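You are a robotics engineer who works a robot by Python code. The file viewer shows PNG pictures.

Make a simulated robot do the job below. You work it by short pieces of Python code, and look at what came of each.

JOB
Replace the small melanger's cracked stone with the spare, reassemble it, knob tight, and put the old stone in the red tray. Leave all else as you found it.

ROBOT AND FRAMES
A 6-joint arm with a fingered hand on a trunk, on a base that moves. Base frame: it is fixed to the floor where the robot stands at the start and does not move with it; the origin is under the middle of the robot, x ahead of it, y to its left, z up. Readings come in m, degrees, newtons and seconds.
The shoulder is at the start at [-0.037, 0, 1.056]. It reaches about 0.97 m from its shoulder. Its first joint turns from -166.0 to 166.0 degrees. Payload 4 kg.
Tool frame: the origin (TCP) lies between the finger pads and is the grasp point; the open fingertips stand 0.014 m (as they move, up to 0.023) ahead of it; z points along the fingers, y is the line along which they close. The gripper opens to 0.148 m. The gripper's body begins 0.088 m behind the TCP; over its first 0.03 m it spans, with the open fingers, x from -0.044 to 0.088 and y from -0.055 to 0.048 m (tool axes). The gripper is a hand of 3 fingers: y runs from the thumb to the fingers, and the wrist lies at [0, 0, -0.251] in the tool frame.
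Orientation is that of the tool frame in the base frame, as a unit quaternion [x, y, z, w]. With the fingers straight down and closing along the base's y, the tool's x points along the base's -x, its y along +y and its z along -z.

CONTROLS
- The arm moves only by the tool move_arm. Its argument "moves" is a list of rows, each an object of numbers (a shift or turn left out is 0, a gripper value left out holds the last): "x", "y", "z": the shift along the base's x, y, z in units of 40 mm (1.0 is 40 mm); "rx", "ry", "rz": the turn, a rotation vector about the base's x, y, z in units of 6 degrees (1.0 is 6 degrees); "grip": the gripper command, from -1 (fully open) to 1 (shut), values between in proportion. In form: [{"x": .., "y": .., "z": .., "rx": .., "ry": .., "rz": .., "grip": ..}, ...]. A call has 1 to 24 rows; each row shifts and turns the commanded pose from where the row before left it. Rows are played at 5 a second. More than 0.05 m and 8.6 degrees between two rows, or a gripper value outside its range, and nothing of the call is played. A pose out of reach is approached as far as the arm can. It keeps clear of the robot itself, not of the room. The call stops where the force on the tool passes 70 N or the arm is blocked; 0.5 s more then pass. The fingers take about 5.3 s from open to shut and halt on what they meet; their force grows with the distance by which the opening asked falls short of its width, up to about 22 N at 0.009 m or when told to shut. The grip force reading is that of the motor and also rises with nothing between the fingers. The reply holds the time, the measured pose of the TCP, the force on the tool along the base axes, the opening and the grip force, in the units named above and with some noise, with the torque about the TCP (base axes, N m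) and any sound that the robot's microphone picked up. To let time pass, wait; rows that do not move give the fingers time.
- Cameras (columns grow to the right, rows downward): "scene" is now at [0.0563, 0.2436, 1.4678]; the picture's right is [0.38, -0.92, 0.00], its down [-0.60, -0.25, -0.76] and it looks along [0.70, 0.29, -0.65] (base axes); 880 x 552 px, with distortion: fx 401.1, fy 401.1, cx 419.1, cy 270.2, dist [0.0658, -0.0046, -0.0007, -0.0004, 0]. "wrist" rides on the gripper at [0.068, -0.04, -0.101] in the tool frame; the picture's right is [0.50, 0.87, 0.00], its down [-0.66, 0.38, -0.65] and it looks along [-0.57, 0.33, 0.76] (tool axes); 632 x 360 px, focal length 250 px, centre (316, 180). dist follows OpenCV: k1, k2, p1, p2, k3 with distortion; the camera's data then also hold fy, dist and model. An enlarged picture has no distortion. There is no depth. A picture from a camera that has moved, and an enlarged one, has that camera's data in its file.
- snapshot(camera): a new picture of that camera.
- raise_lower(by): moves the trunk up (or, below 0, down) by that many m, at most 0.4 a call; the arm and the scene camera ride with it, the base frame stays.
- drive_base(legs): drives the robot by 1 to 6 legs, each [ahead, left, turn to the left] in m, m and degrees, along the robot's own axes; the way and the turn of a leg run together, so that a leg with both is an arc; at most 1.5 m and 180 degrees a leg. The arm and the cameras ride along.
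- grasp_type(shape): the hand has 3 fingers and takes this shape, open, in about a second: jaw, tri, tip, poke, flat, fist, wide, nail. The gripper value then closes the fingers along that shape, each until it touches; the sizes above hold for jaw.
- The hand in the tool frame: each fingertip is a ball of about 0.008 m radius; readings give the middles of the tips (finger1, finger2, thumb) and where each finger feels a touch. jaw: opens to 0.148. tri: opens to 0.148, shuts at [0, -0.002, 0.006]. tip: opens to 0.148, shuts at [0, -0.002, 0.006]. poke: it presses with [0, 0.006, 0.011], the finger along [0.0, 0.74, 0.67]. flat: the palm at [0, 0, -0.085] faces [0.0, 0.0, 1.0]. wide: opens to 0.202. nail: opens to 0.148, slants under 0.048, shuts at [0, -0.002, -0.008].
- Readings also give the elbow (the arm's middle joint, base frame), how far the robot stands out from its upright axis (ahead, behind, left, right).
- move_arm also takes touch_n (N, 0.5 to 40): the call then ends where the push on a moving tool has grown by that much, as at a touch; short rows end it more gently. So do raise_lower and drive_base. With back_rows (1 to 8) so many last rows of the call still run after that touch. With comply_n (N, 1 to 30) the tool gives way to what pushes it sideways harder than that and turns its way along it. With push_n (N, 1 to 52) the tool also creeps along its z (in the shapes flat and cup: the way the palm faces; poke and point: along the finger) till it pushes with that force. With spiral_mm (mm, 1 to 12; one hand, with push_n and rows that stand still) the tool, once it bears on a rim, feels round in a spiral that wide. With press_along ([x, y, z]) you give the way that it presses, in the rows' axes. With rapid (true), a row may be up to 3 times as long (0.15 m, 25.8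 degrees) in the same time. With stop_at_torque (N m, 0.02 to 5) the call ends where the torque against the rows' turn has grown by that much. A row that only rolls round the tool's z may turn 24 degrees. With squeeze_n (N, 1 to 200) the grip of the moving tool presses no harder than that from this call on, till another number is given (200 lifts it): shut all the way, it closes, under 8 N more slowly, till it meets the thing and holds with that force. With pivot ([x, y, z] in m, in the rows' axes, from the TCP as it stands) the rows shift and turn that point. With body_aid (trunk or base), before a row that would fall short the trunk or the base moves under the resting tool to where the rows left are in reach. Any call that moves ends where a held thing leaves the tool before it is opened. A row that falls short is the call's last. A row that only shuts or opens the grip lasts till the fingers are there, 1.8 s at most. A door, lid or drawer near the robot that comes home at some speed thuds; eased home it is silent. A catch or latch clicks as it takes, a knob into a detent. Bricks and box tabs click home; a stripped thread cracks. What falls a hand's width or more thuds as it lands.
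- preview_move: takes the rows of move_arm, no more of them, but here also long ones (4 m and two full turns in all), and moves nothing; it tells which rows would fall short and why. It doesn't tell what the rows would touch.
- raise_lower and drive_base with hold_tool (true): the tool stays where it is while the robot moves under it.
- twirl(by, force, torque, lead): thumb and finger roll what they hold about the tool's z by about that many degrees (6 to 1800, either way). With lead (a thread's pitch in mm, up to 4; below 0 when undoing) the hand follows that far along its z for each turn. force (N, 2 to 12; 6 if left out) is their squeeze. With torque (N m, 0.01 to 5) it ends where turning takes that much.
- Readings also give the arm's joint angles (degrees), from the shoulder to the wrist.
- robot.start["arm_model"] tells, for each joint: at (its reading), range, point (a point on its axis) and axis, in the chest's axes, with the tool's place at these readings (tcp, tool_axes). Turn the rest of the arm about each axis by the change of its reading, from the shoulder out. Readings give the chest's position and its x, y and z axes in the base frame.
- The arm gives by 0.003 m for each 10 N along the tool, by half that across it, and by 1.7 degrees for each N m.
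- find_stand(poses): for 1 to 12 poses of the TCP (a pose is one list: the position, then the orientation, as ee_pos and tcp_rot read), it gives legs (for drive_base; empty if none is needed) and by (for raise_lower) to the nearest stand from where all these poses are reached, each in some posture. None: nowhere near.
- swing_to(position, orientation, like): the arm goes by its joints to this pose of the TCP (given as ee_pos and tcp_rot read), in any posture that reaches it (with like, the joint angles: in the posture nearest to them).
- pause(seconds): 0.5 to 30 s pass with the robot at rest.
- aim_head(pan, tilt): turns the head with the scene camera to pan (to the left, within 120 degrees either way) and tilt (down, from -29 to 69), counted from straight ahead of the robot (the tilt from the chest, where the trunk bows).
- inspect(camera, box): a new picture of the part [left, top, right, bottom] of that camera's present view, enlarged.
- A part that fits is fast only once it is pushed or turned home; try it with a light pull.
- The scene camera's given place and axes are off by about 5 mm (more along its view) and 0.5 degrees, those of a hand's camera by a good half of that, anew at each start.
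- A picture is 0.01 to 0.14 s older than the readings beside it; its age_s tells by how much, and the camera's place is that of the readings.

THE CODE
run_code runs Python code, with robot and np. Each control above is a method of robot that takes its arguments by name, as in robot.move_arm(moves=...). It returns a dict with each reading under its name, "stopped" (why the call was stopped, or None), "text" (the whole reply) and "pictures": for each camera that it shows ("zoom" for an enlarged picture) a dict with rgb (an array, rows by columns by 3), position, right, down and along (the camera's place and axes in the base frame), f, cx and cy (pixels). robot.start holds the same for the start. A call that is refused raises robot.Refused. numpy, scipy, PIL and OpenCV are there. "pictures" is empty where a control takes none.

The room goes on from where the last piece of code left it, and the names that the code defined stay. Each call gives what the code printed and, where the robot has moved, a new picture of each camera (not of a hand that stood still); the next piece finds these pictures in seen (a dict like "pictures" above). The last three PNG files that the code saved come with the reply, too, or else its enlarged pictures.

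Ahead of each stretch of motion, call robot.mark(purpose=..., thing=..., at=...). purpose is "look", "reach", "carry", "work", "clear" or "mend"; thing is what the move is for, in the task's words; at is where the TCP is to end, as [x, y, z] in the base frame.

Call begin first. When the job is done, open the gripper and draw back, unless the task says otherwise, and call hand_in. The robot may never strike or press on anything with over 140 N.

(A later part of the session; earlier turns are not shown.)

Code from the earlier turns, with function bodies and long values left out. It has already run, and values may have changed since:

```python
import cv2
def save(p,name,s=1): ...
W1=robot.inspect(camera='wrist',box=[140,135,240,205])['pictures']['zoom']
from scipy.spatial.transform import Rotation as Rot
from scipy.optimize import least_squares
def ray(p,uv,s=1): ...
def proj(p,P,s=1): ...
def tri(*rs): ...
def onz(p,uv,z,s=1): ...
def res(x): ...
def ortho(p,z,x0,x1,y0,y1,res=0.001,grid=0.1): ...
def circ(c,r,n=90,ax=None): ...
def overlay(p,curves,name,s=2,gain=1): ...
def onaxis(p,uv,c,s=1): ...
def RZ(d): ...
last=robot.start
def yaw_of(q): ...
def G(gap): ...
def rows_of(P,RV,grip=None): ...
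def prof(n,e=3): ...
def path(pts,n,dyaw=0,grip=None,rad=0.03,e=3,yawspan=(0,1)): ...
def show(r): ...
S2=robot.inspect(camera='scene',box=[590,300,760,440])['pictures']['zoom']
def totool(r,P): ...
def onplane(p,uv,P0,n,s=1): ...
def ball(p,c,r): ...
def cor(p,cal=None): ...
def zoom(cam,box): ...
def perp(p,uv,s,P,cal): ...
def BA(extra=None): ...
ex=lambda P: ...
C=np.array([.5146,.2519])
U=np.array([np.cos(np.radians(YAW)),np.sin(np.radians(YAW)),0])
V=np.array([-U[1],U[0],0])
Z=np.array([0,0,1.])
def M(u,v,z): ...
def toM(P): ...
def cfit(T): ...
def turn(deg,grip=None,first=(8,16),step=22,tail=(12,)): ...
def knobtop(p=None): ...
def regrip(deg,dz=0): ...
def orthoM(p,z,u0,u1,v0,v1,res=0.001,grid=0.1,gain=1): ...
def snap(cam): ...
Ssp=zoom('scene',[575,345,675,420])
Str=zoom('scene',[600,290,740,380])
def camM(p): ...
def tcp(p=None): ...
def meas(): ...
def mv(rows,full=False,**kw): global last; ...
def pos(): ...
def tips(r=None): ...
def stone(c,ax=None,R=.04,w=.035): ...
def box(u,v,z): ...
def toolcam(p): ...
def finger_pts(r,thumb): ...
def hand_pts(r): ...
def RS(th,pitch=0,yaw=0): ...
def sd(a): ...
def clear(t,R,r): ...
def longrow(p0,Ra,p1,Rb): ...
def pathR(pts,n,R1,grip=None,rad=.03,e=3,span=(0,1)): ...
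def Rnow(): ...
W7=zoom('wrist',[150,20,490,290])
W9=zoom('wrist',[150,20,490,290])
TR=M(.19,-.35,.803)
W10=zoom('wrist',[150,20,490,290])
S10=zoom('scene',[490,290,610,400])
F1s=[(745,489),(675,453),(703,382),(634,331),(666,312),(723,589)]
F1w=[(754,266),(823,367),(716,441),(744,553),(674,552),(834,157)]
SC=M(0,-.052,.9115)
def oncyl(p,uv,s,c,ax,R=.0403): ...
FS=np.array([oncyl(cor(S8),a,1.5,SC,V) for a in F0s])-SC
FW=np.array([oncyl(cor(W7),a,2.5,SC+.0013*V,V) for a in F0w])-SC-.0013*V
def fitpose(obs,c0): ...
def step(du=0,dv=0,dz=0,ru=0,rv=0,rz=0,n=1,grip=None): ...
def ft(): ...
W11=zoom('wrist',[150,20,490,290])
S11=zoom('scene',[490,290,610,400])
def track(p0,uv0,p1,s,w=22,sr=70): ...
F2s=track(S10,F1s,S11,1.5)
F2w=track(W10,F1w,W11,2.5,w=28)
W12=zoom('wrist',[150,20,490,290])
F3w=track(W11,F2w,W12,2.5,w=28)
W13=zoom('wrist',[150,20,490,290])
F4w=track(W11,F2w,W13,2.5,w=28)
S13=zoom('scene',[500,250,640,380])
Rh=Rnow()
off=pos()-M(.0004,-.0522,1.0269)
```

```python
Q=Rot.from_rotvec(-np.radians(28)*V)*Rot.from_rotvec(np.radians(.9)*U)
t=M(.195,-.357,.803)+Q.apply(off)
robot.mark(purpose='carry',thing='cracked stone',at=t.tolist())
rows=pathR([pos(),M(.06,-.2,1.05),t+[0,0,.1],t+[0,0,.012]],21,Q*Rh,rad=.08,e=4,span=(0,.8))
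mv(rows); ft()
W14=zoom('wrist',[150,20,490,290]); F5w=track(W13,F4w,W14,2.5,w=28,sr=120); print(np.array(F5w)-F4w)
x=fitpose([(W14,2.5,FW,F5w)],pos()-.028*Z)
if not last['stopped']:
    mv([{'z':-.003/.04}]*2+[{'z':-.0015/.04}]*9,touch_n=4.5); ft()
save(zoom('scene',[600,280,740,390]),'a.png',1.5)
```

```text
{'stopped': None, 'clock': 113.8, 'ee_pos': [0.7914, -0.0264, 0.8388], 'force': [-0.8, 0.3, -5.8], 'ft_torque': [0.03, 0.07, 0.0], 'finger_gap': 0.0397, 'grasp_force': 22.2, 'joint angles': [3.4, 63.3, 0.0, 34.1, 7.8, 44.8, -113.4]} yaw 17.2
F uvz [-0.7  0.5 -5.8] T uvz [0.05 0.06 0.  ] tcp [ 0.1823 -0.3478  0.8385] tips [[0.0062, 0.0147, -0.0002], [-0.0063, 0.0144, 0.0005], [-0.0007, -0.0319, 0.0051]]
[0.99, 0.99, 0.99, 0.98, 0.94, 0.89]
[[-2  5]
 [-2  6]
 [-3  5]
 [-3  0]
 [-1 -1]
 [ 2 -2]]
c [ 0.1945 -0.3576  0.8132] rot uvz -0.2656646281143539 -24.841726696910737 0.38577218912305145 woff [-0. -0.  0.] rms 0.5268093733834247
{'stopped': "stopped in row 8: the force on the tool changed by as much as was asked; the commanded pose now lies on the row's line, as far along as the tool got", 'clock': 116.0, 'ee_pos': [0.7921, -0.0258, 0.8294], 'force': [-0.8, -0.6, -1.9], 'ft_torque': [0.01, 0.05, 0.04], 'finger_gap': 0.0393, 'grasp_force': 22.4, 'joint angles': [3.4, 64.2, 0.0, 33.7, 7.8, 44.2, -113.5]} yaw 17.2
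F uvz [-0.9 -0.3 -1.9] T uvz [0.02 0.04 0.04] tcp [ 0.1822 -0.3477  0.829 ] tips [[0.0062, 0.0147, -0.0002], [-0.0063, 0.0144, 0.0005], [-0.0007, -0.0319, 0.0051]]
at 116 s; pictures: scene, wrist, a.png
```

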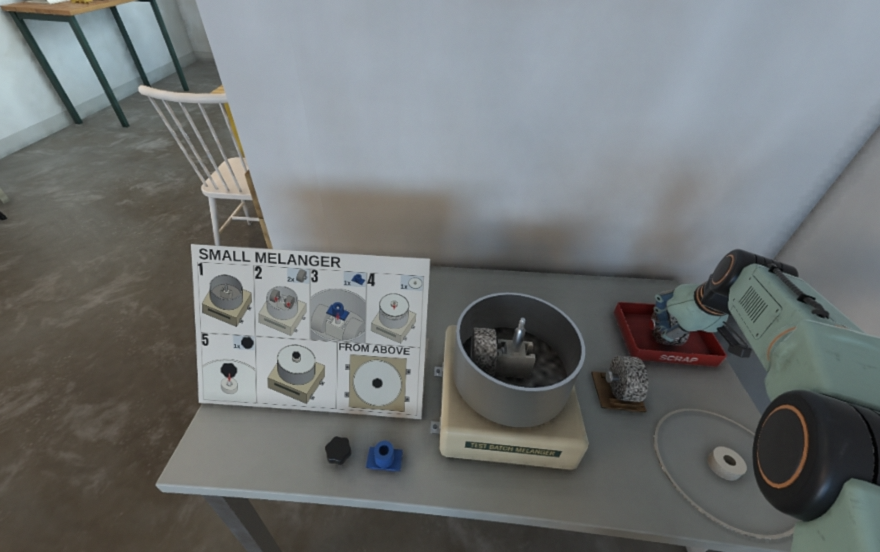

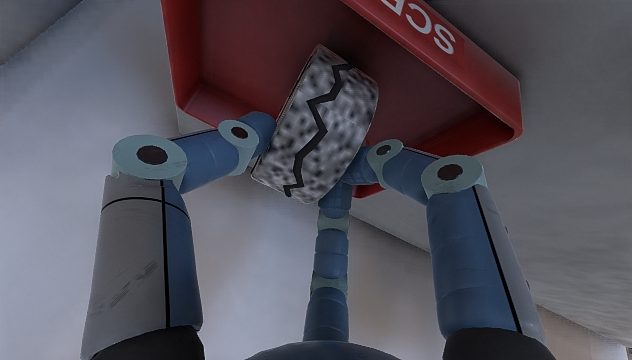

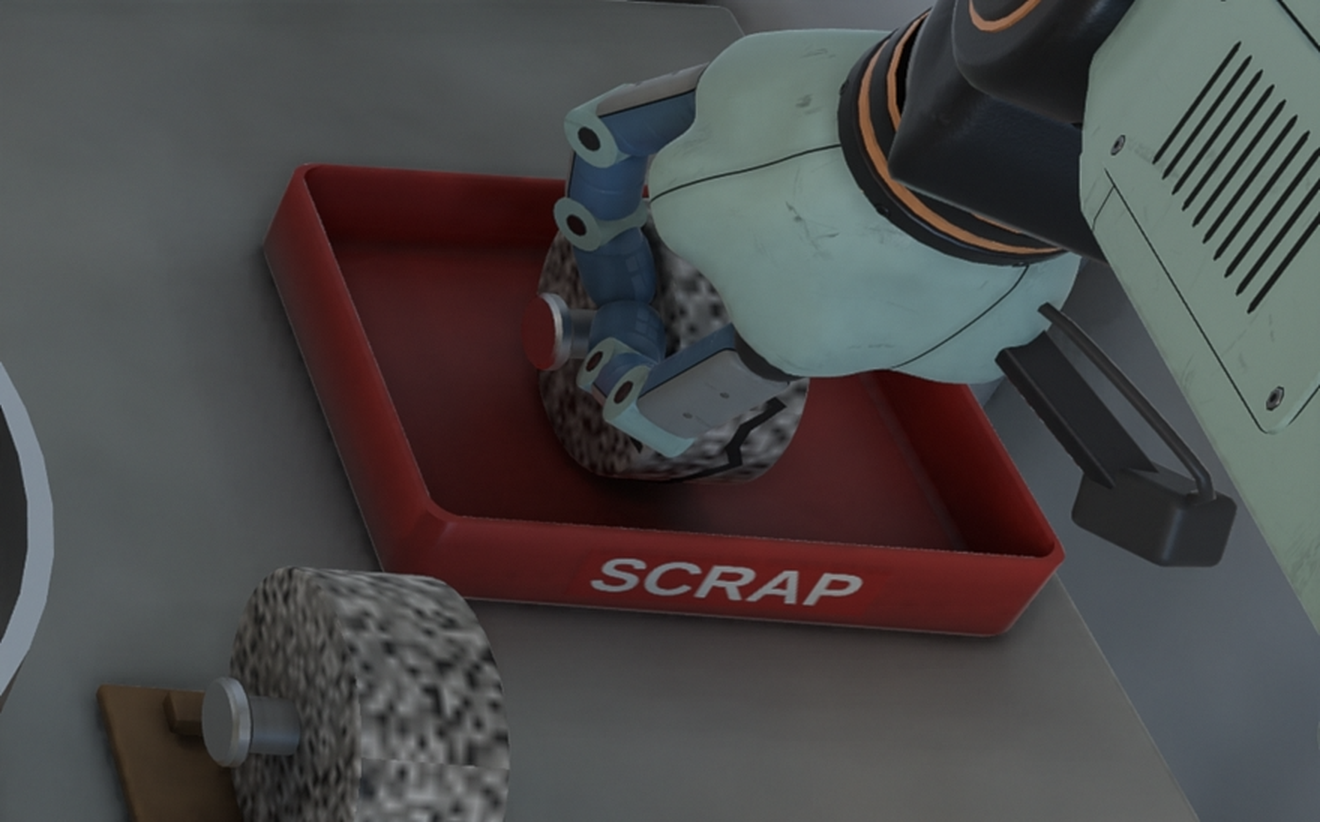

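```python
SP=M(.0505,-.2305,.8043); GO=.0103*V+.0295*Z
robot.mark(purpose='clear',thing='cracked stone',at=(pos()+.06*Z-.025*U).tolist())
mv([{'z':-.0005/.04}]+[{'grip':G(.068)}]); ft()
W15=zoom('wrist',[150,20,490,290]); F6w=track(W14,F5w,W15,2.5,w=28,sr=150); x=fitpose([(W15,2.5,FW,F6w)],pos()-.028*Z)
if abs(toM(x[:3])[1]+.3576)<.003 and abs(np.degrees(x[3:6])@U)<3:
    robot.mark(purpose='reach',thing='spare stone',at=(SP+GO).tolist())
    mv(pathR([pos(),pos()+.075*Z-.03*U+.004*V,SP+GO+.085*Z,SP+GO+.035*Z],15,RS(5.5),rad=.03,e=3,span=(.15,.85)))
    W16=zoom('wrist',[150,20,490,290]); S16=zoom('scene',[570,320,700,420]); print(toM(pos()))
    overlay(cor(W16),stone(SP,w=.034),'a.png',2.5); overlay(cor(S16),stone(SP,w=.034)+[ball(S16,t,.008) for t in tips()],'b.png',1.5)
```

```text
{'stopped': None, 'clock': 117.4, 'ee_pos': [0.7924, -0.028, 0.8289], 'force': [0.0, -0.4, -0.6], 'ft_torque': [0.0, 0.0, -0.02], 'finger_gap': 0.0685, 'grasp_force': 0.0, 'joint angles': [3.4, 64.3, 0.0, 33.6, 7.8, 44.1, -113.5]} yaw 17.2
F uvz [-0.1 -0.4 -0.6] T uvz [ 0.    0.   -0.02] tcp [ 0.182  -0.3493  0.8288] tips [[0.0359, 0.0214, 0.0055], [-0.0361, 0.0213, 0.0058], [0.0001, -0.0417, 0.0062]]
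[0.99, 0.99, 0.99, 0.96, 0.9, 0.96]
c [ 0.1946 -0.3582  0.8039] rot uvz -0.05616283870433456 -21.84098829391016 0.7718877290344031 woff [ 0.  0. -0.] rms 0.5939102037560288
{'stopped': None, 'clock': 120.7, 'ee_pos': [0.6259, 0.0561, 0.8693], 'force': [0.5, 0.0, 0.0], 'ft_torque': [0.01, 0.03, -0.01], 'finger_gap': 0.0683, 'grasp_force': 0.1, 'joint angles': [-7.2, 46.2, 0.0, 58.9, -7.7, 64.2, -96.6]} yaw 17.0
[ 0.0498 -0.2201  0.8695]
at 121 s; pictures: scene, wrist, a.png, b.png
```

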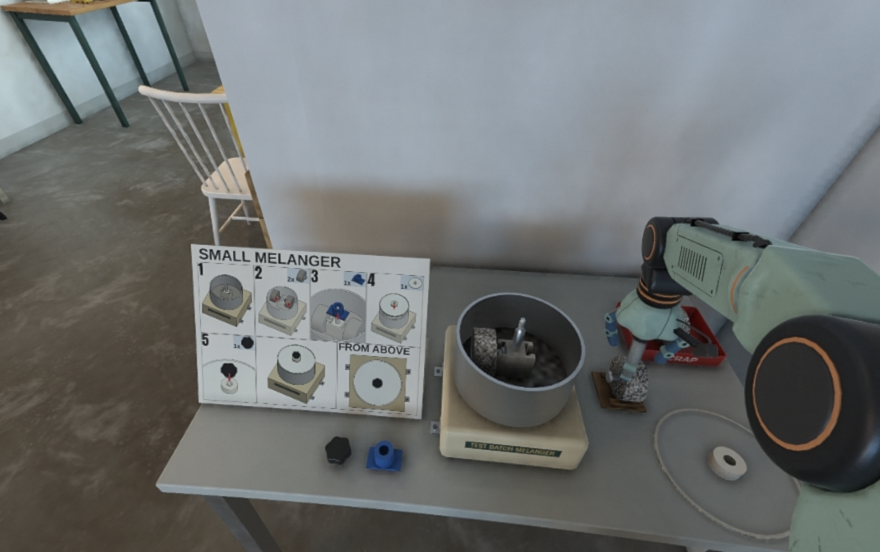

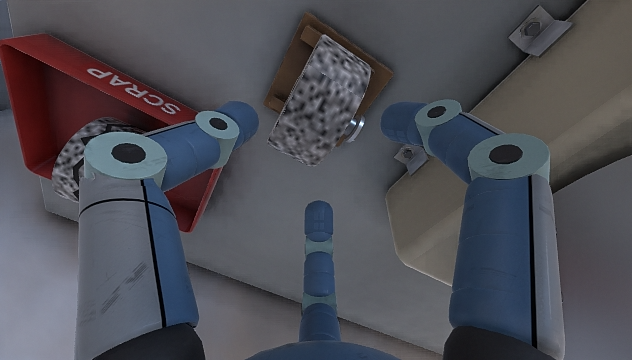

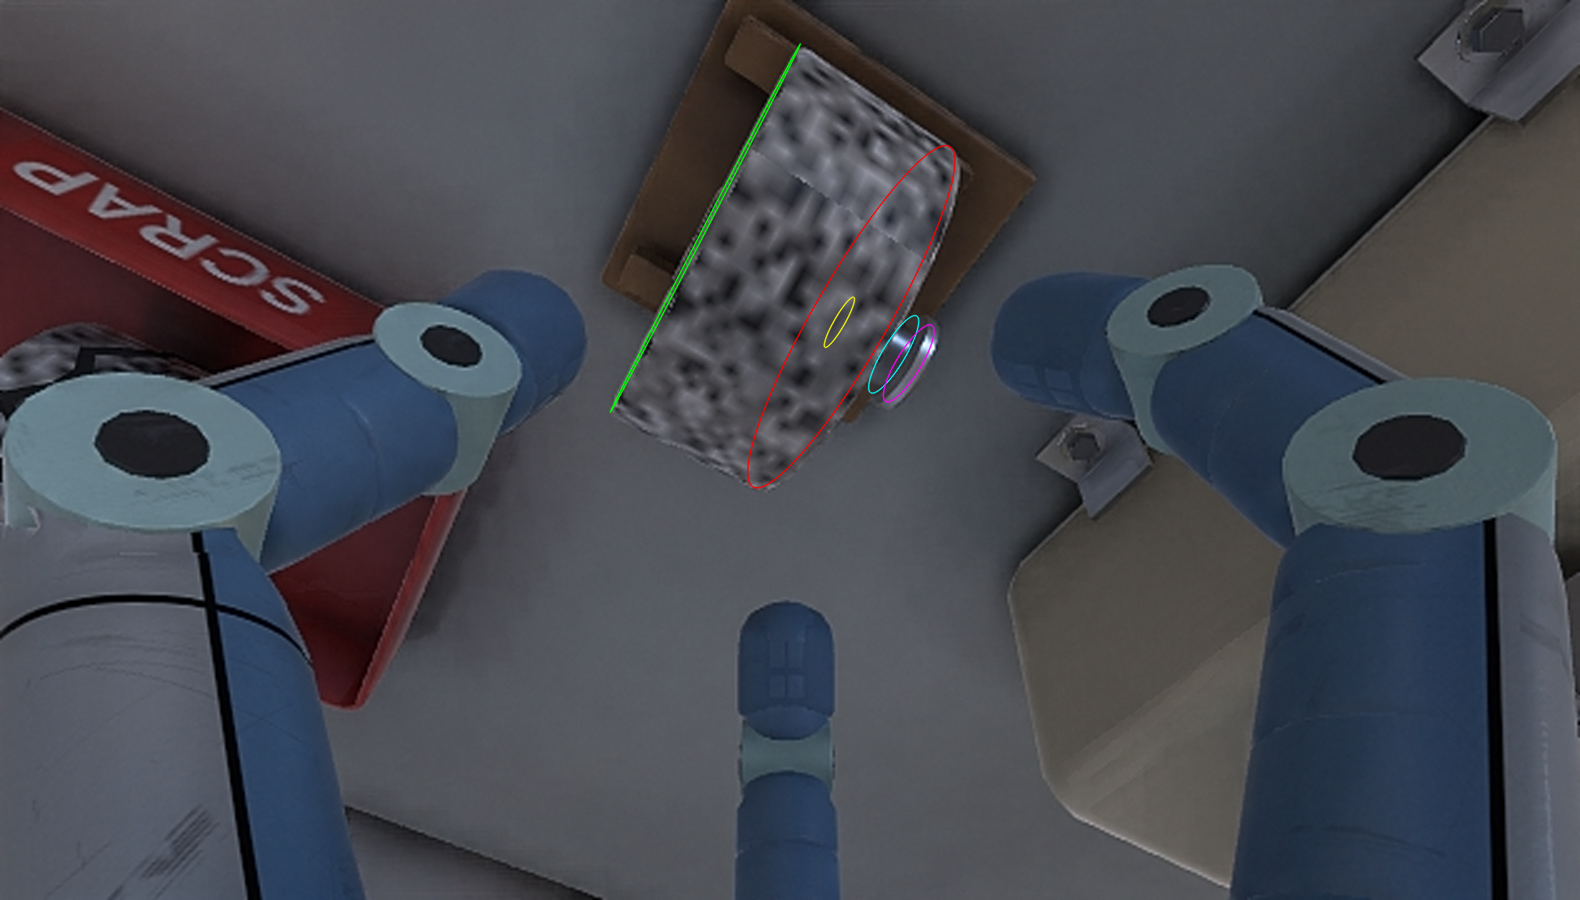

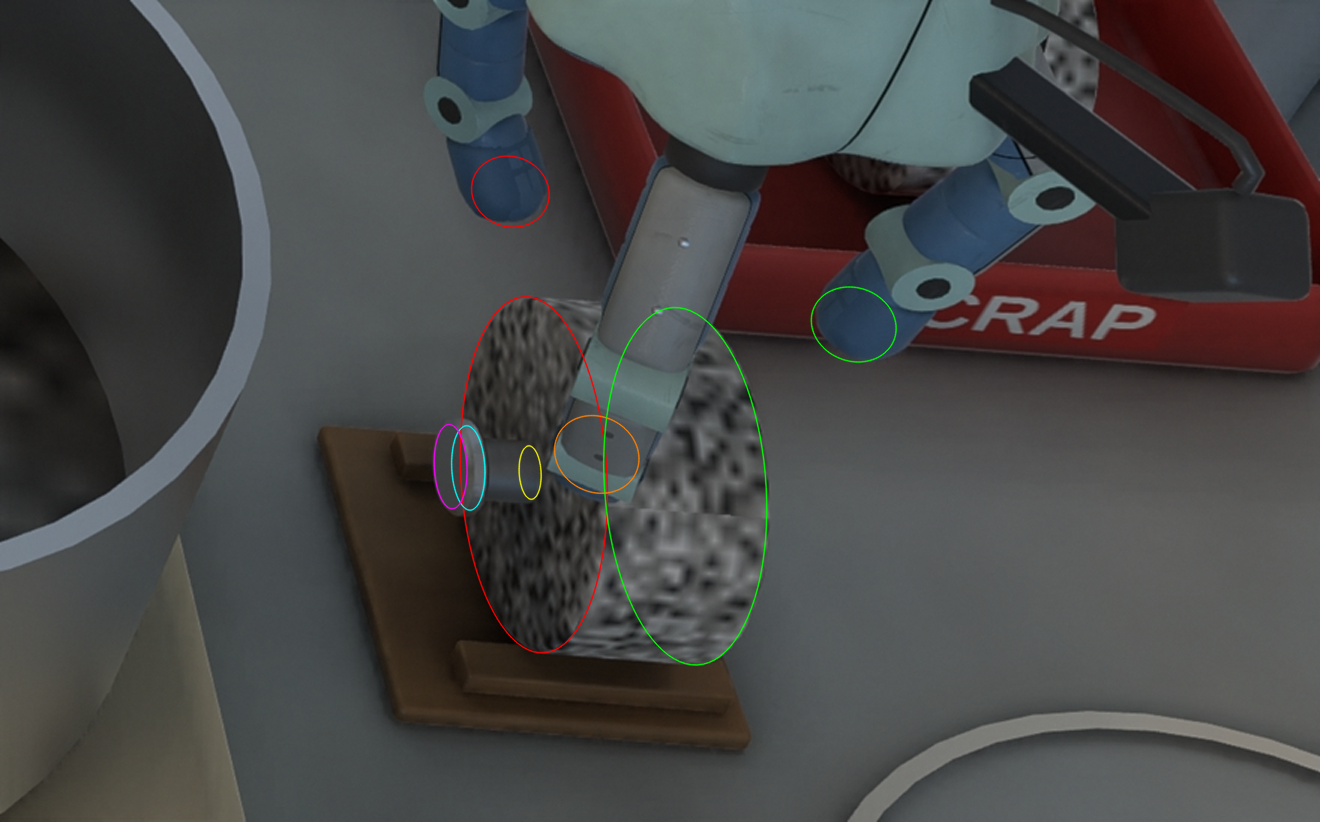

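```python
mv(path([pos(),SP+GO],5,0,[G(.068)]*2+[G(.062)]*3,e=1)); ft()
W17=zoom('wrist',[150,20,490,290]); S17=zoom('scene',[570,320,700,420]); p17=pos()
mv([{'grip':1}]); ft()
W18=zoom('wrist',[150,20,490,290]); S18=zoom('scene',[570,320,700,420])
print(last['text'])
overlay(cor(W17),stone(SP,w=.034),'c.png',2.5); overlay(cor(W18),stone(SP,w=.034),'a.png',2.5); overlay(cor(S18),stone(SP,w=.034),'b.png',1.5)
```

```text
{'stopped': None, 'clock': 122.1, 'ee_pos': [0.6284, 0.058, 0.8342], 'force': [0.5, 0.0, 0.5], 'ft_torque': [0.0, 0.01, -0.03], 'finger_gap': 0.0606, 'grasp_force': 0.1, 'joint angles': [-7.2, 49.2, 0.0, 59.2, -8.0, 60.9, -96.2]} yaw 17.0
F uvz [ 0.5 -0.1  0.5] T uvz [ 0.    0.01 -0.03] tcp [ 0.0507 -0.2194  0.8336] tips [[0.0337, 0.0196, 0.0063], [-0.0337, 0.0198, 0.0068], [-0.0003, -0.0385, 0.0053]]
{'stopped': None, 'clock': 126.0, 'ee_pos': [0.6281, 0.0577, 0.8329], 'force': [0.0, 0.2, 0.4], 'ft_torque': [0.09, 0.04, 0.0], 'finger_gap': 0.0333, 'grasp_force': 22.3, 'joint angles': [-7.2, 49.3, 0.0, 59.2, -7.8, 60.9, -96.3]} yaw 17.1
F uvz [-0.2  1.   0.3] T uvz [0.1  0.01 0.  ] tcp [ 0.0509 -0.2187  0.8327] tips [[0.0031, 0.0081, 0.0054], [-0.0074, 0.0082, 0.0041], [-0.0001, -0.0379, 0.0067]]
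clock: 126.0
ee_pos: [0.6281, 0.0577, 0.8329]
tcp_rot: [-0.149, 0.988, -0.049, 0.005]
force: [0.0, 0.2, 0.4]
mean force: [-0.52, 0.89, 0.34]
ft_torque: [0.09, 0.04, 0.0]
finger_gap: 0.0333
grasp_force: 22.3
shape: jaw
fingertips: [[0.0031, 0.0081, 0.0054], [-0.0074, 0.0082, 0.0041], [-0.0001, -0.0379, 0.0067]]
touch: [-, -, [0.0003, -0.0331, 0.0055]]
joint angles: [-7.2, 49.3, 0.0, 59.2, -7.8, 60.9, -96.3]
elbow: [0.3019, 0.0376, 1.2134]
joints allow a turn about the tool's z of: [260.0, -70.0]
trunk travel left (down, up): [-0.208, 0.109]
robot x, y, heading: [-0.0001, 0.0017, 0.3]
stands out: [0.677, 0.307, 0.367, 0.26]
chest position: [-0.0654, -0.0008, 1.0614]
chest axes: [[0.9844, 0.0, -0.176], [0.0, 1.0, 0.0], [0.176, 0.0, 0.9844]]
head pan, tilt: [22.6, 40.6]
at 126 s; pictures: scene, wrist, c.png, a.png, b.png
```

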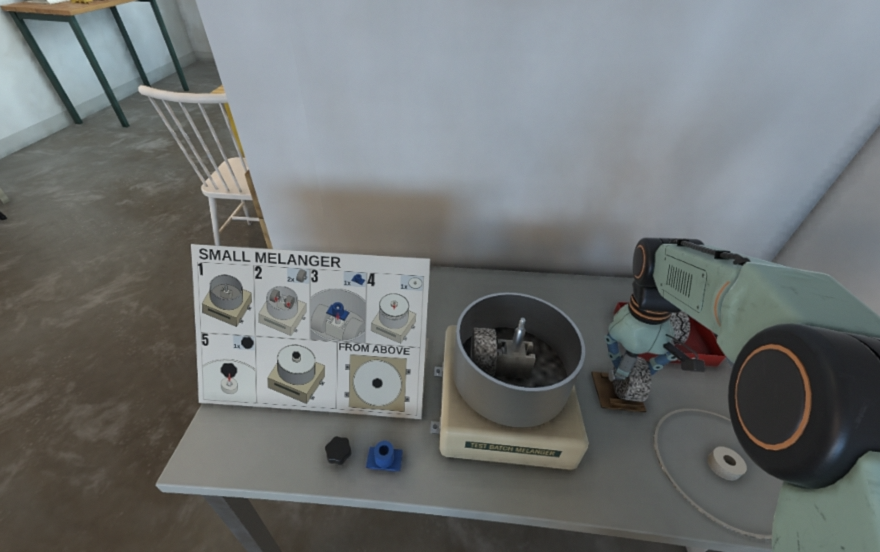

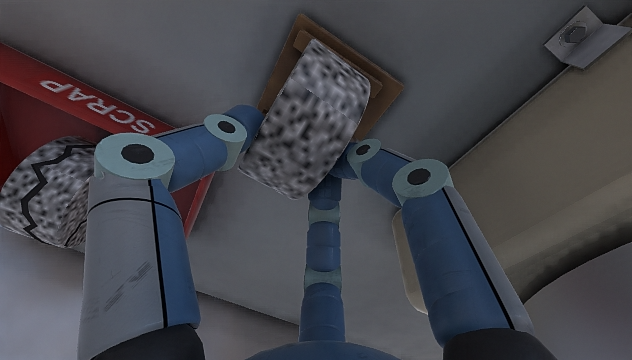

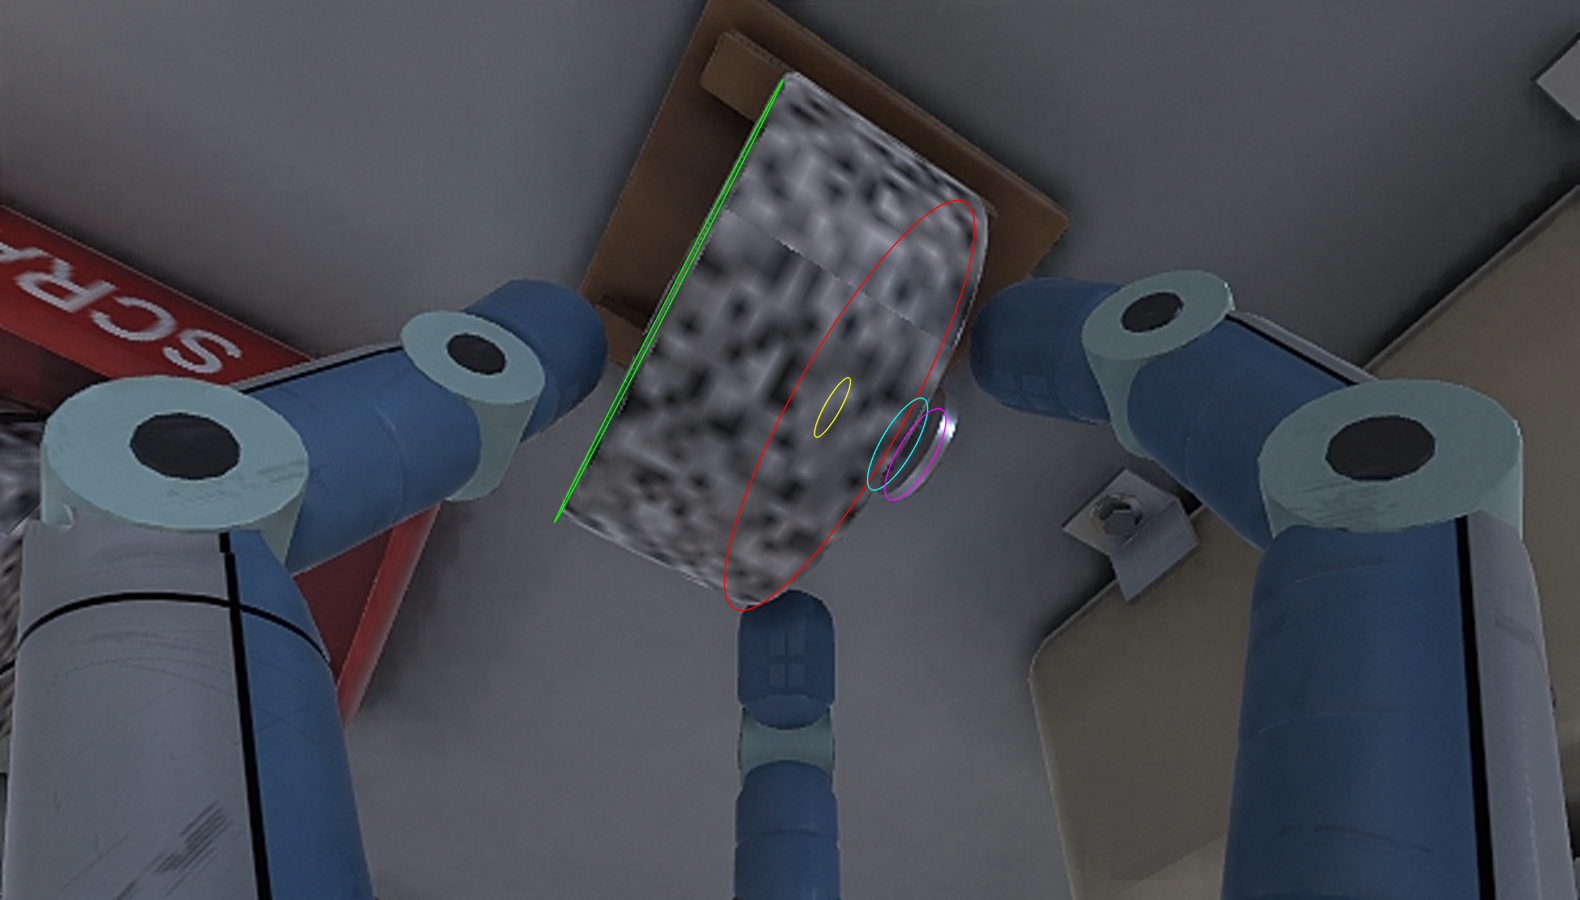

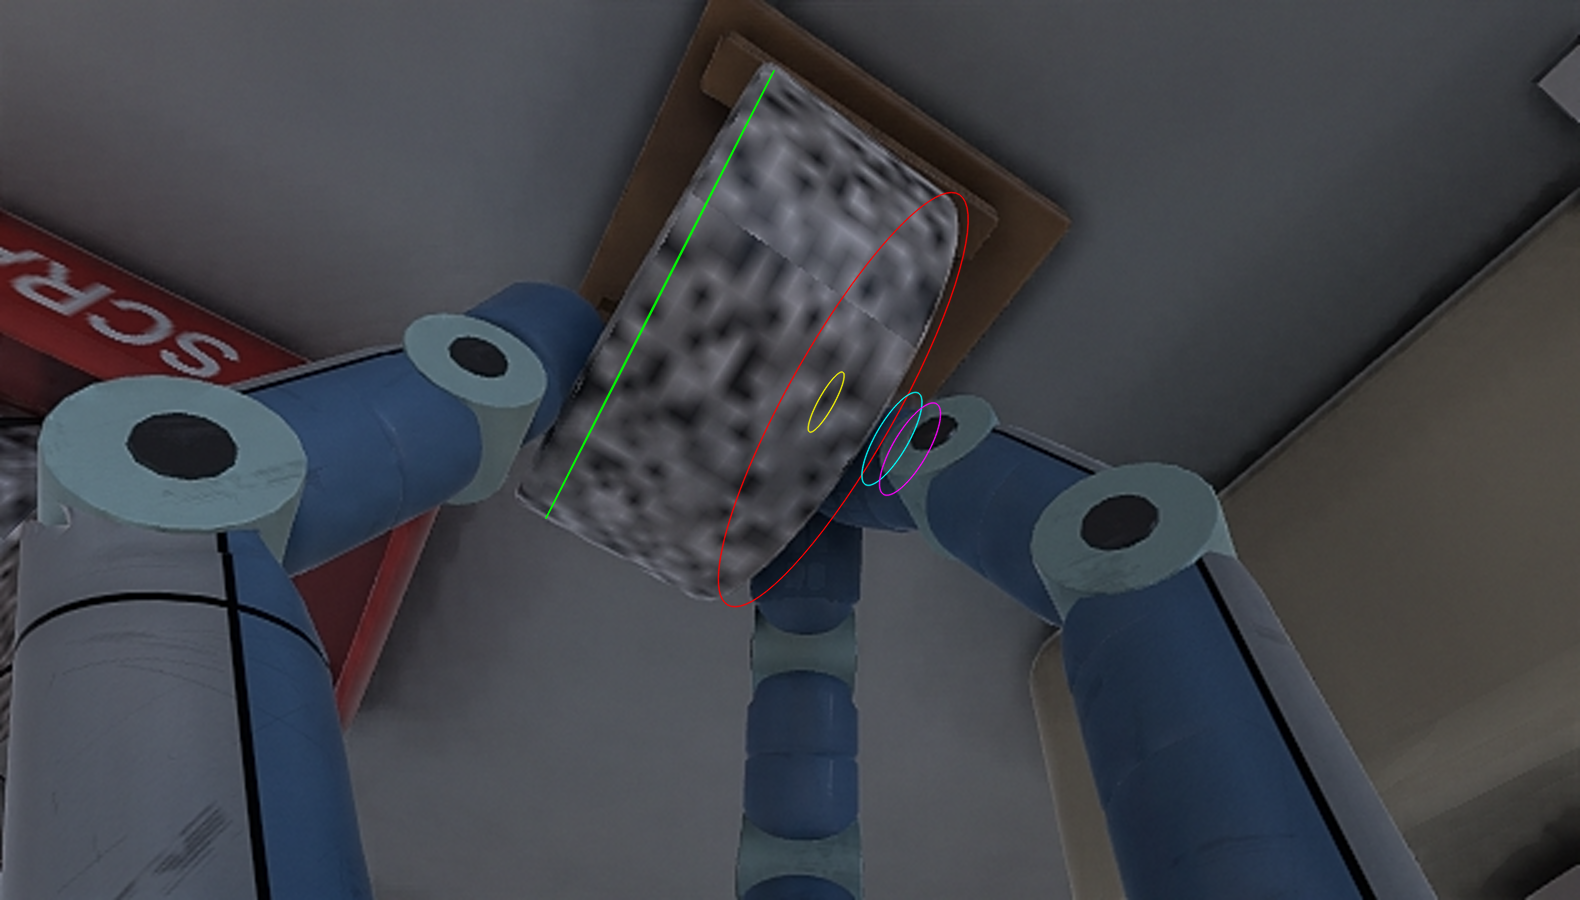

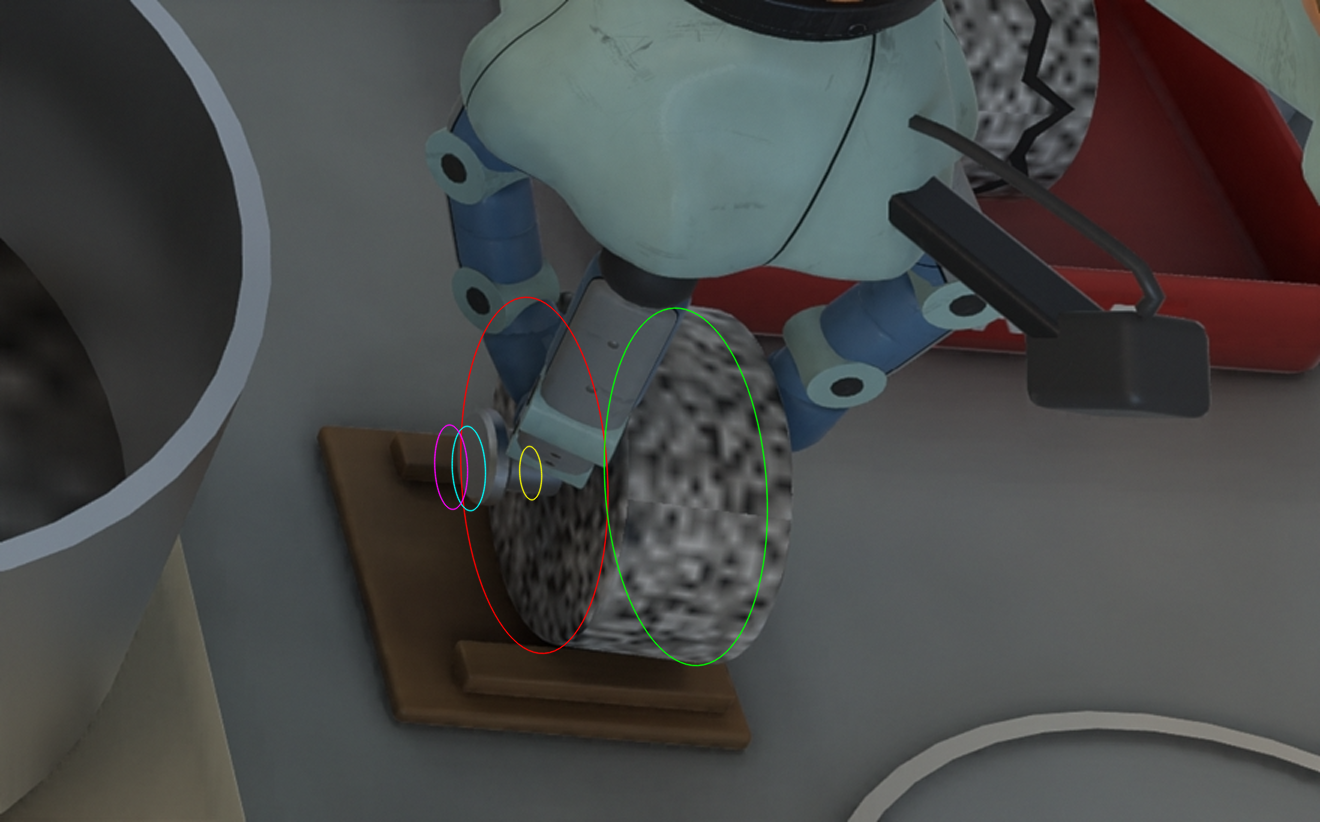

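```python
from scipy.ndimage import map_coordinates
def gray(p,s):
    g=np.log(np.asarray(p['rgb']).astype(np.float32).mean(2)+8); return cv2.GaussianBlur(g,(0,0),s)-cv2.GaussianBlur(g,(0,0),s*2+6)
def tread(a0,a1,v0=-.014,v1=.014):
    A,B=np.meshgrid(np.radians(np.arange(a0,a1,.8)),np.arange(v0,v1,.0005)); A=A.ravel();B=B.ravel()
    return .04*(np.outer(np.sin(A),U)+np.outer(np.cos(A),Z))+np.outer(B,V)
def samp(g,p,P): uv=proj(p,P); return map_coordinates(g,[uv[:,1],uv[:,0]],order=1,mode='nearest')
def nz(a): a=a-a.mean(); return a/(a.std()+1e-9)
def dense(views,x0,search=True):
    # views: (ref picture, ref centre, points, new picture)
    x=np.array(x0,float)
    for k,mm in enumerate((.0012,.0006,.0003)):
        D=[]
        for r,c,Pn,p in views:
            r,p=cor(r),cor(p); sr=mm*r['f']/np.linalg.norm(c-r['position']); sp=mm*p['f']/np.linalg.norm(x[:3]-p['position'])
            D.append((nz(samp(gray(r,sr),r,c+Pn)),gray(p,sp),p,Pn))
        def fun(x):
            R=Rot.from_rotvec(x[3:6]); return np.concatenate([nz(samp(g,p,x[:3]+R.apply(Pn)))-t for t,g,p,Pn in D])
        if k==0 and search:
            cand=[x+np.r_[a*U+b*V,0,0,0] for a in np.arange(-.008,.0081,.001) for b in np.arange(-.008,.0081,.001)]
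            cand.sort(key=lambda c:(fun(c)**2).sum())
            x=min((least_squares(fun,c,x_scale=[.001]*3+[.03]*3,diff_step=None) for c in cand[:4]),key=lambda f:f.cost).x
        def jac(x):
            return np.stack([(fun(x+e)-fun(x-e))/(2*e.sum()) for e in np.diag([5e-5]*3+[1e-3]*3)],1)
        f=least_squares(fun,x,jac,x_scale=[.001]*3+[.03]*3,loss='soft_l1',f_scale=.5); x=f.x
    w=np.degrees(x[3:6]); ax=Rot.from_rotvec(x[3:6]).apply(V)
    print('c',toM(x[:3]),'head',toM(x[:3]+.033*ax),'rot uvz',np.round([w@U,w@V,w[2]],2),'ncc %.2f'%(1-np.mean(f.fun**2)/2)); return x
TW=tread(-75,15); TS=tread(-80,10,-.014,.008)
RW=(W16,SP+.0002*V,TW); RSs=(Ssp,SP-.0004*V,TS)
x17=dense([(*RW,W17)],np.r_[SP,0,0,0]); x18=dense([(*RW,W18)],np.r_[SP-.003*V+.001*Z,np.radians(4)*U])
dense([(*RSs,S17)],np.r_[SP,0,0,0]); dense([(*RSs,S18)],np.r_[SP-.003*V+.001*Z,np.radians(4)*U])
def inhand(x,p):
    t,R=tcp(p); return R.inv().apply(x[:3]-t),R.inv()*Rot.from_rotvec(x[3:6])
for x,p in((x17,W17),(x18,W18)): c,R=inhand(x,p); print(c,R.apply(V))
```

```text
c [ 0.0485 -0.2304  0.804 ] head [ 0.0485 -0.1974  0.804 ] rot uvz [-0.02 -0.04  0.05] ncc 0.99
c [ 0.0505 -0.2344  0.8046] head [ 0.0522 -0.2014  0.805 ] rot uvz [ 0.71 -0.38 -3.08] ncc 0.99
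c [ 0.0505 -0.2307  0.8044] head [ 0.0505 -0.1977  0.8044] rot uvz [ 0.05 -0.03  0.08] ncc 0.96
c [ 0.0521 -0.2367  0.8044] head [ 0.0538 -0.2038  0.8048] rot uvz [ 0.69 -0.42 -2.99] ncc 0.99
[ 0.0016 -0.0075  0.0299] [ 0.0013  0.995  -0.0996]
[ 0.0002 -0.0133  0.0293] [-0.0521  0.9927 -0.1084]
at 126 s; pictures: none, as the robot has not moved
```

```python
robot.mark(purpose='carry',thing='spare stone',at=M(0,-.036,.9395).tolist())
mv([{'z':d/.04} for d in (.002,.004,.006,.008)]); ft(); print(last.get('touch'))
W19=zoom('wrist',[150,20,490,290])
x19=dense([(*RW,W19)],x18+np.r_[0,0,.0185,0,0,0]); c,R=inhand(x19,W19); print(c,R.apply(V))
```

```text
{'stopped': None, 'clock': 127.7, 'ee_pos': [0.6293, 0.0576, 0.8537], 'force': [0.1, 0.2, -4.7], 'ft_torque': [0.04, 0.02, 0.01], 'finger_gap': 0.0333, 'grasp_force': 22.6, 'joint angles': [-7.2, 47.9, 0.0, 58.5, -7.7, 62.9, -96.6]} yaw 17.1
F uvz [ 0.2  0.2 -4.7] T uvz [0.04 0.01 0.01] tcp [ 0.0522 -0.2199  0.8539] tips [[0.0031, 0.0081, 0.0054], [-0.0074, 0.0082, 0.0041], [-0.0001, -0.0379, 0.0067]]
[None, None, [0.0002, -0.0343, 0.0056]]
c [ 0.0522 -0.2363  0.8262] head [ 0.054  -0.2033  0.8265] rot uvz [ 0.52 -0.82 -3.07] ncc 0.99
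[ 0.0001 -0.0132  0.0294] [-0.0536  0.9928 -0.107 ]
at 128 s; pictures: scene, wrist, 195_zoom.png
```

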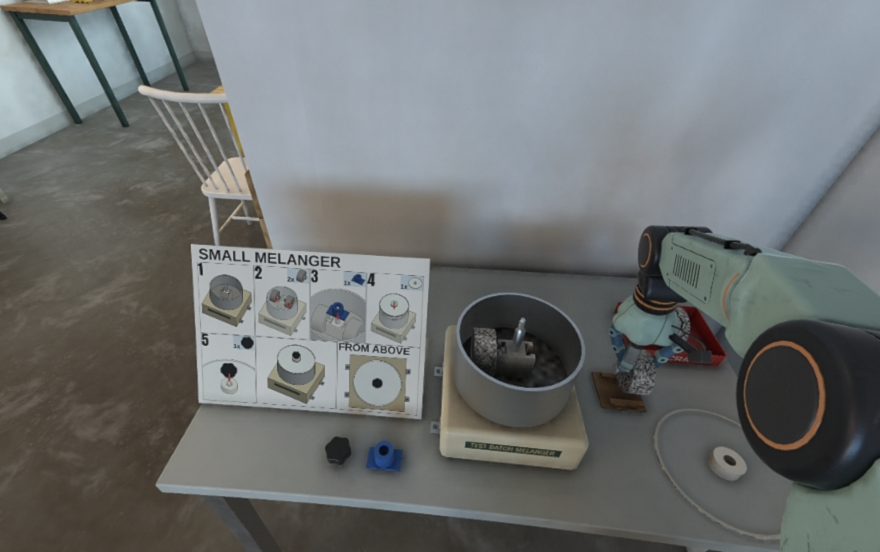

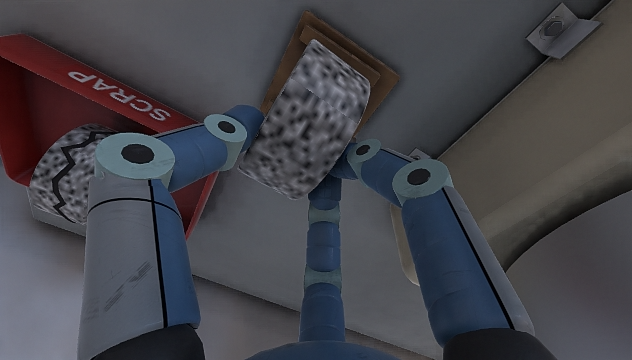

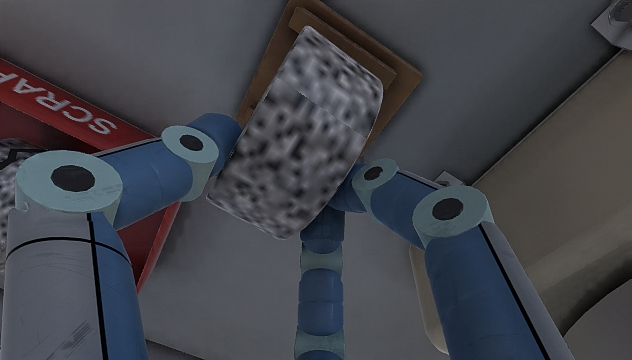

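```python
Q=Rot.from_rotvec(np.radians(-.55*U+3.05*Z)); R1=Q*Rnow(); cin=c.copy()
TG=SC-R1.apply(cin); print(toM(TG))
robot.mark(purpose='carry',thing='spare stone',at=TG.tolist())
top=pos(); top[2]=1.06; top-=.02*U
rows=pathR([pos(),top,[TG[0],TG[1],1.06],TG+.04*Z],24,R1,rad=.05,e=5,span=(.1,.7))
pv=robot.preview_move(moves=rows)['text']; print(pv)
if pv.startswith('every'):
    mv(rows); ft()
    W20=zoom('wrist',[150,20,490,290]); S20=zoom('scene',[490,290,610,400])
    x20=dense([(*RW,W20)],np.r_[SC+.04*Z,0,0,0]); c,R=inhand(x20,W20); print(c,R.apply(V))
    xs20=dense([(*RSs,S20)],np.r_[SC+.04*Z,0,0,0])
    slot=[box(.017,.0285,.928),box(.017,.015,.928),circ([*C,.999],.003),circ([*C,.96],.0945)]
    def st(x): return stone(x[:3],Rot.from_rotvec(x[3:6]).apply(V),w=.034)
    overlay(cor(W20),st(x20)+slot,'a.png',2.5,gain=1.4); overlay(cor(S20),st(xs20)+slot,'b.png',1.5,gain=1.4)
```

```text
[-0.0007 -0.0357  0.9393]
every row is in reach
fingertips at the last pose, as now bent (base frame): [[0.519, 0.223, 0.973], [0.528, 0.227, 0.974], [0.538, 0.181, 0.977]]
{'stopped': None, 'clock': 132.9, 'ee_pos': [0.5238, 0.2176, 0.9797], 'force': [0.3, 0.1, -4.8], 'ft_torque': [0.1, 0.0, 0.0], 'finger_gap': 0.0333, 'grasp_force': 22.1, 'joint angles': [-25.2, 30.2, 0.0, 72.4, -11.1, 69.3, -81.1]} yaw 20.1
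F uvz [ 0.3  0.  -4.8] T uvz [ 0.1  -0.03  0.  ] tcp [-0.0016 -0.0361  0.9792] tips [[0.0031, 0.0081, 0.0054], [-0.0074, 0.0082, 0.0041], [-0.0001, -0.0379, 0.0067]]
c [-0.001  -0.053   0.9509] head [-0.0009 -0.02    0.9508] rot uvz [-0.11 -1.01 -0.2 ] ncc 0.99
[-0.0001 -0.0133  0.0294] [-0.0533  0.9931 -0.1048]
c [-0.0006 -0.0537  0.951 ] head [-0.0005 -0.0207  0.951 ] rot uvz [ 0.   -0.84 -0.07] ncc 0.99
at 133 s; pictures: scene, wrist, a.png, b.png
```

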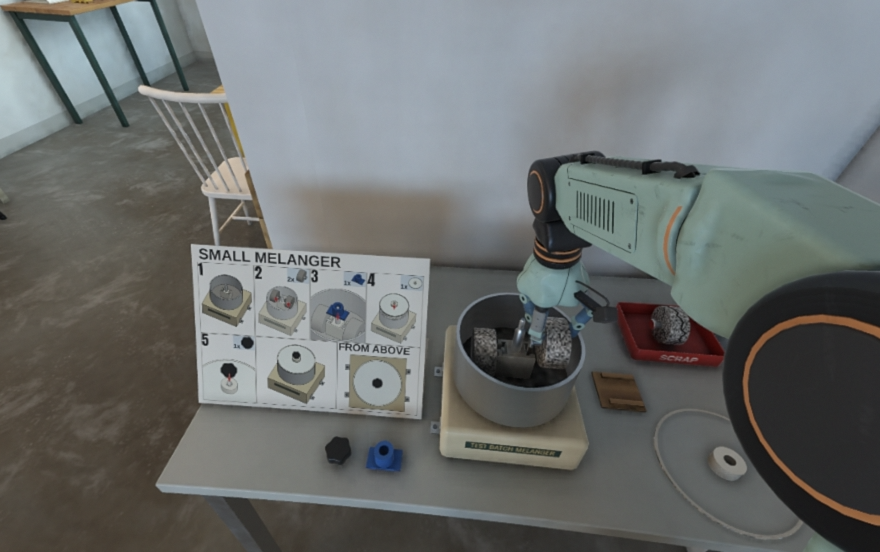

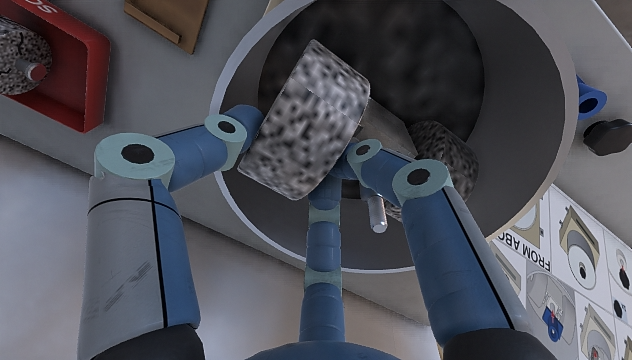

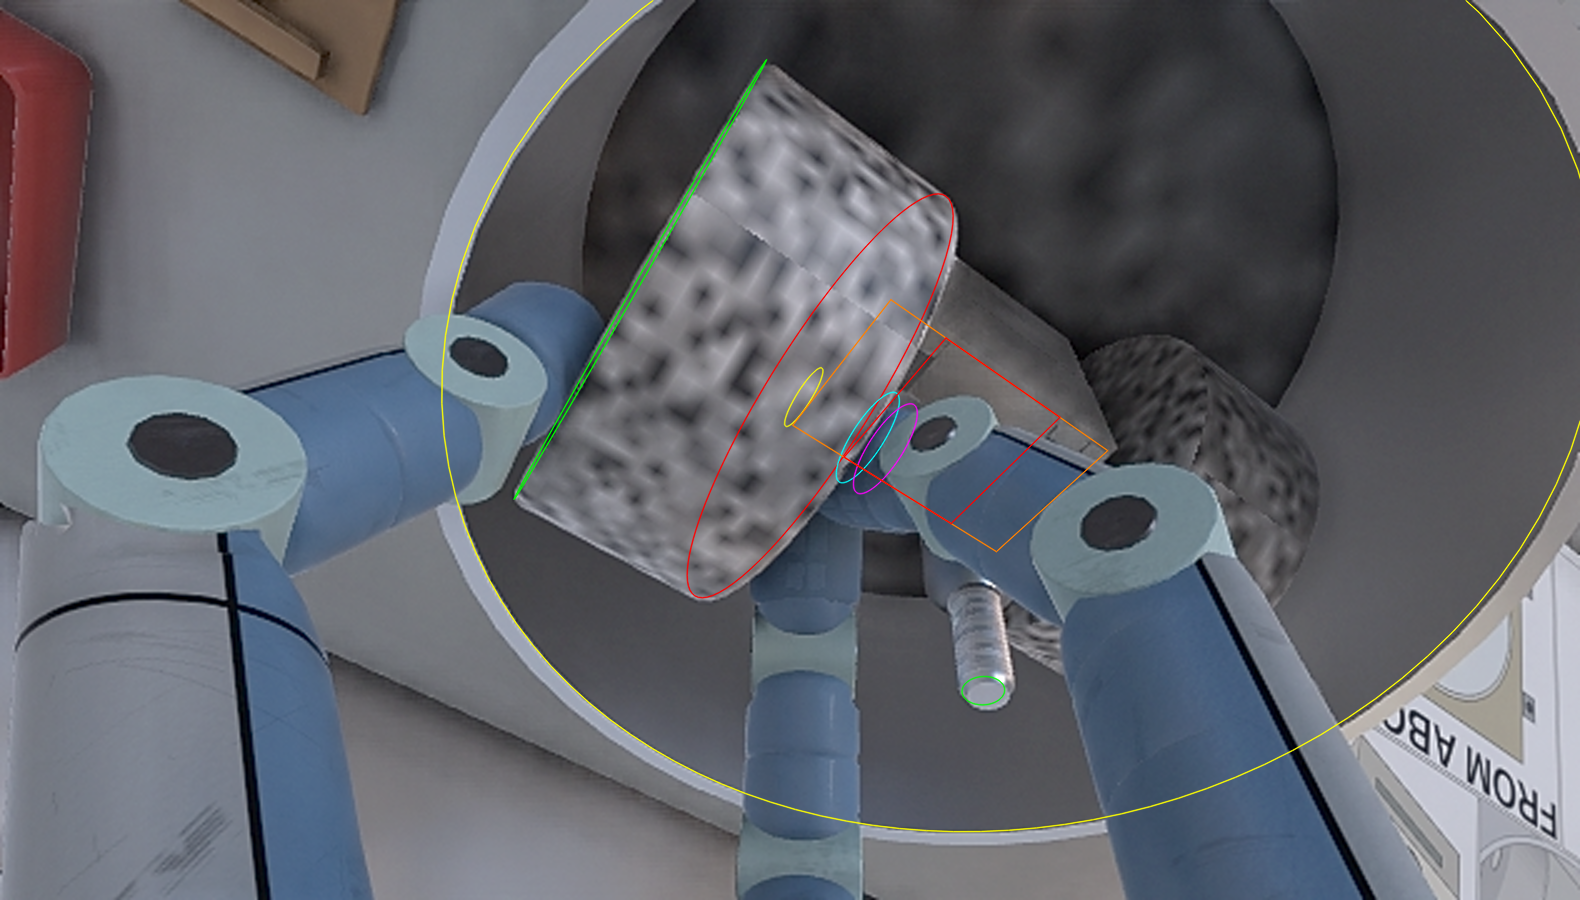

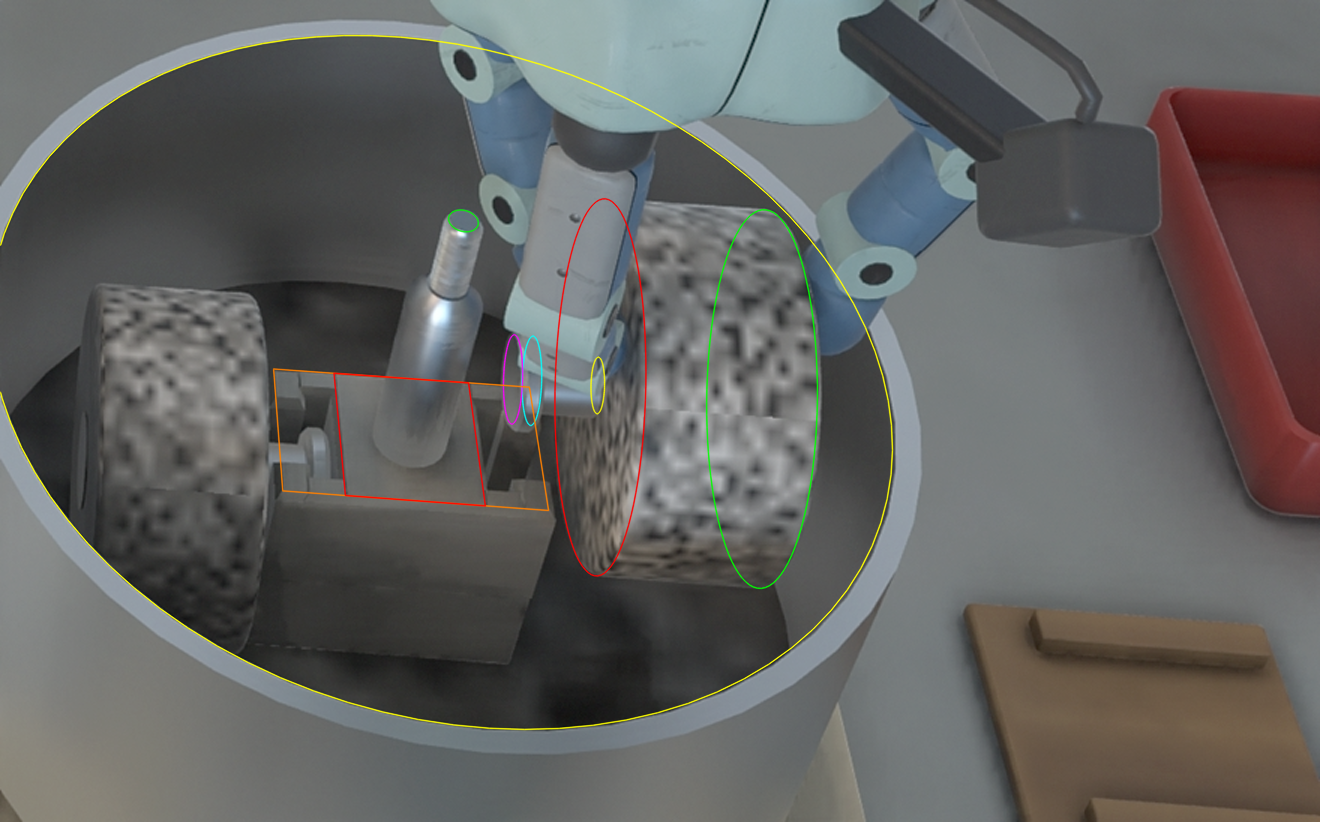

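```python
mv(step(du=.0007,dv=.0018,dz=-.004)+step(dz=-.028,n=8)+step(dz=-.012,n=8),touch_n=5); ft()
W21=zoom('wrist',[150,20,490,290]); S21=zoom('scene',[490,290,610,400])
g=np.r_[pos()+Rnow().apply(cin),0,0,0]
x21=dense([(*RW,W21)],g); c,R=inhand(x21,W21); print(c,R.apply(V))
xs21=dense([(*RSs,S21)],g)
overlay(cor(W21),stone(SC,w=.034)+slot,'a.png',2.5,gain=1.4); overlay(cor(S21),stone(SC,w=.034)+slot,'b.png',1.5,gain=1.4)
```

```text
{'stopped': "stopped in row 16: the force on the tool changed by as much as was asked; the commanded pose now lies on the row's line, as far along as the tool got", 'clock': 136.7, 'ee_pos': [0.5247, 0.2187, 0.9407], 'force': [0.1, -0.9, -4.0], 'ft_torque': [0.1, 0.02, 0.0], 'finger_gap': 0.0334, 'grasp_force': 21.8, 'joint angles': [-25.1, 32.6, 0.0, 74.7, -11.5, 64.7, -80.3]} yaw 20.1
F uvz [-0.2 -0.9 -4. ] T uvz [ 0.1  -0.01  0.  ] tcp [ 0.     -0.0351  0.9403] tips [[0.0031, 0.0081, 0.0054], [-0.0074, 0.0082, 0.0041], [-0.0001, -0.0379, 0.0067]]
c [ 0.001  -0.0519  0.9121] head [ 0.0011 -0.0189  0.9119] rot uvz [-0.23 -1.02 -0.14] ncc 0.98
[-0.     -0.0135  0.0295] [-0.0518  0.9935 -0.1015]
c [ 0.0011 -0.0521  0.9125] head [ 0.0011 -0.0191  0.9124] rot uvz [-0.12 -0.93  0.05] ncc 0.98
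at 137 s; pictures: scene, wrist, a.png, b.png
```

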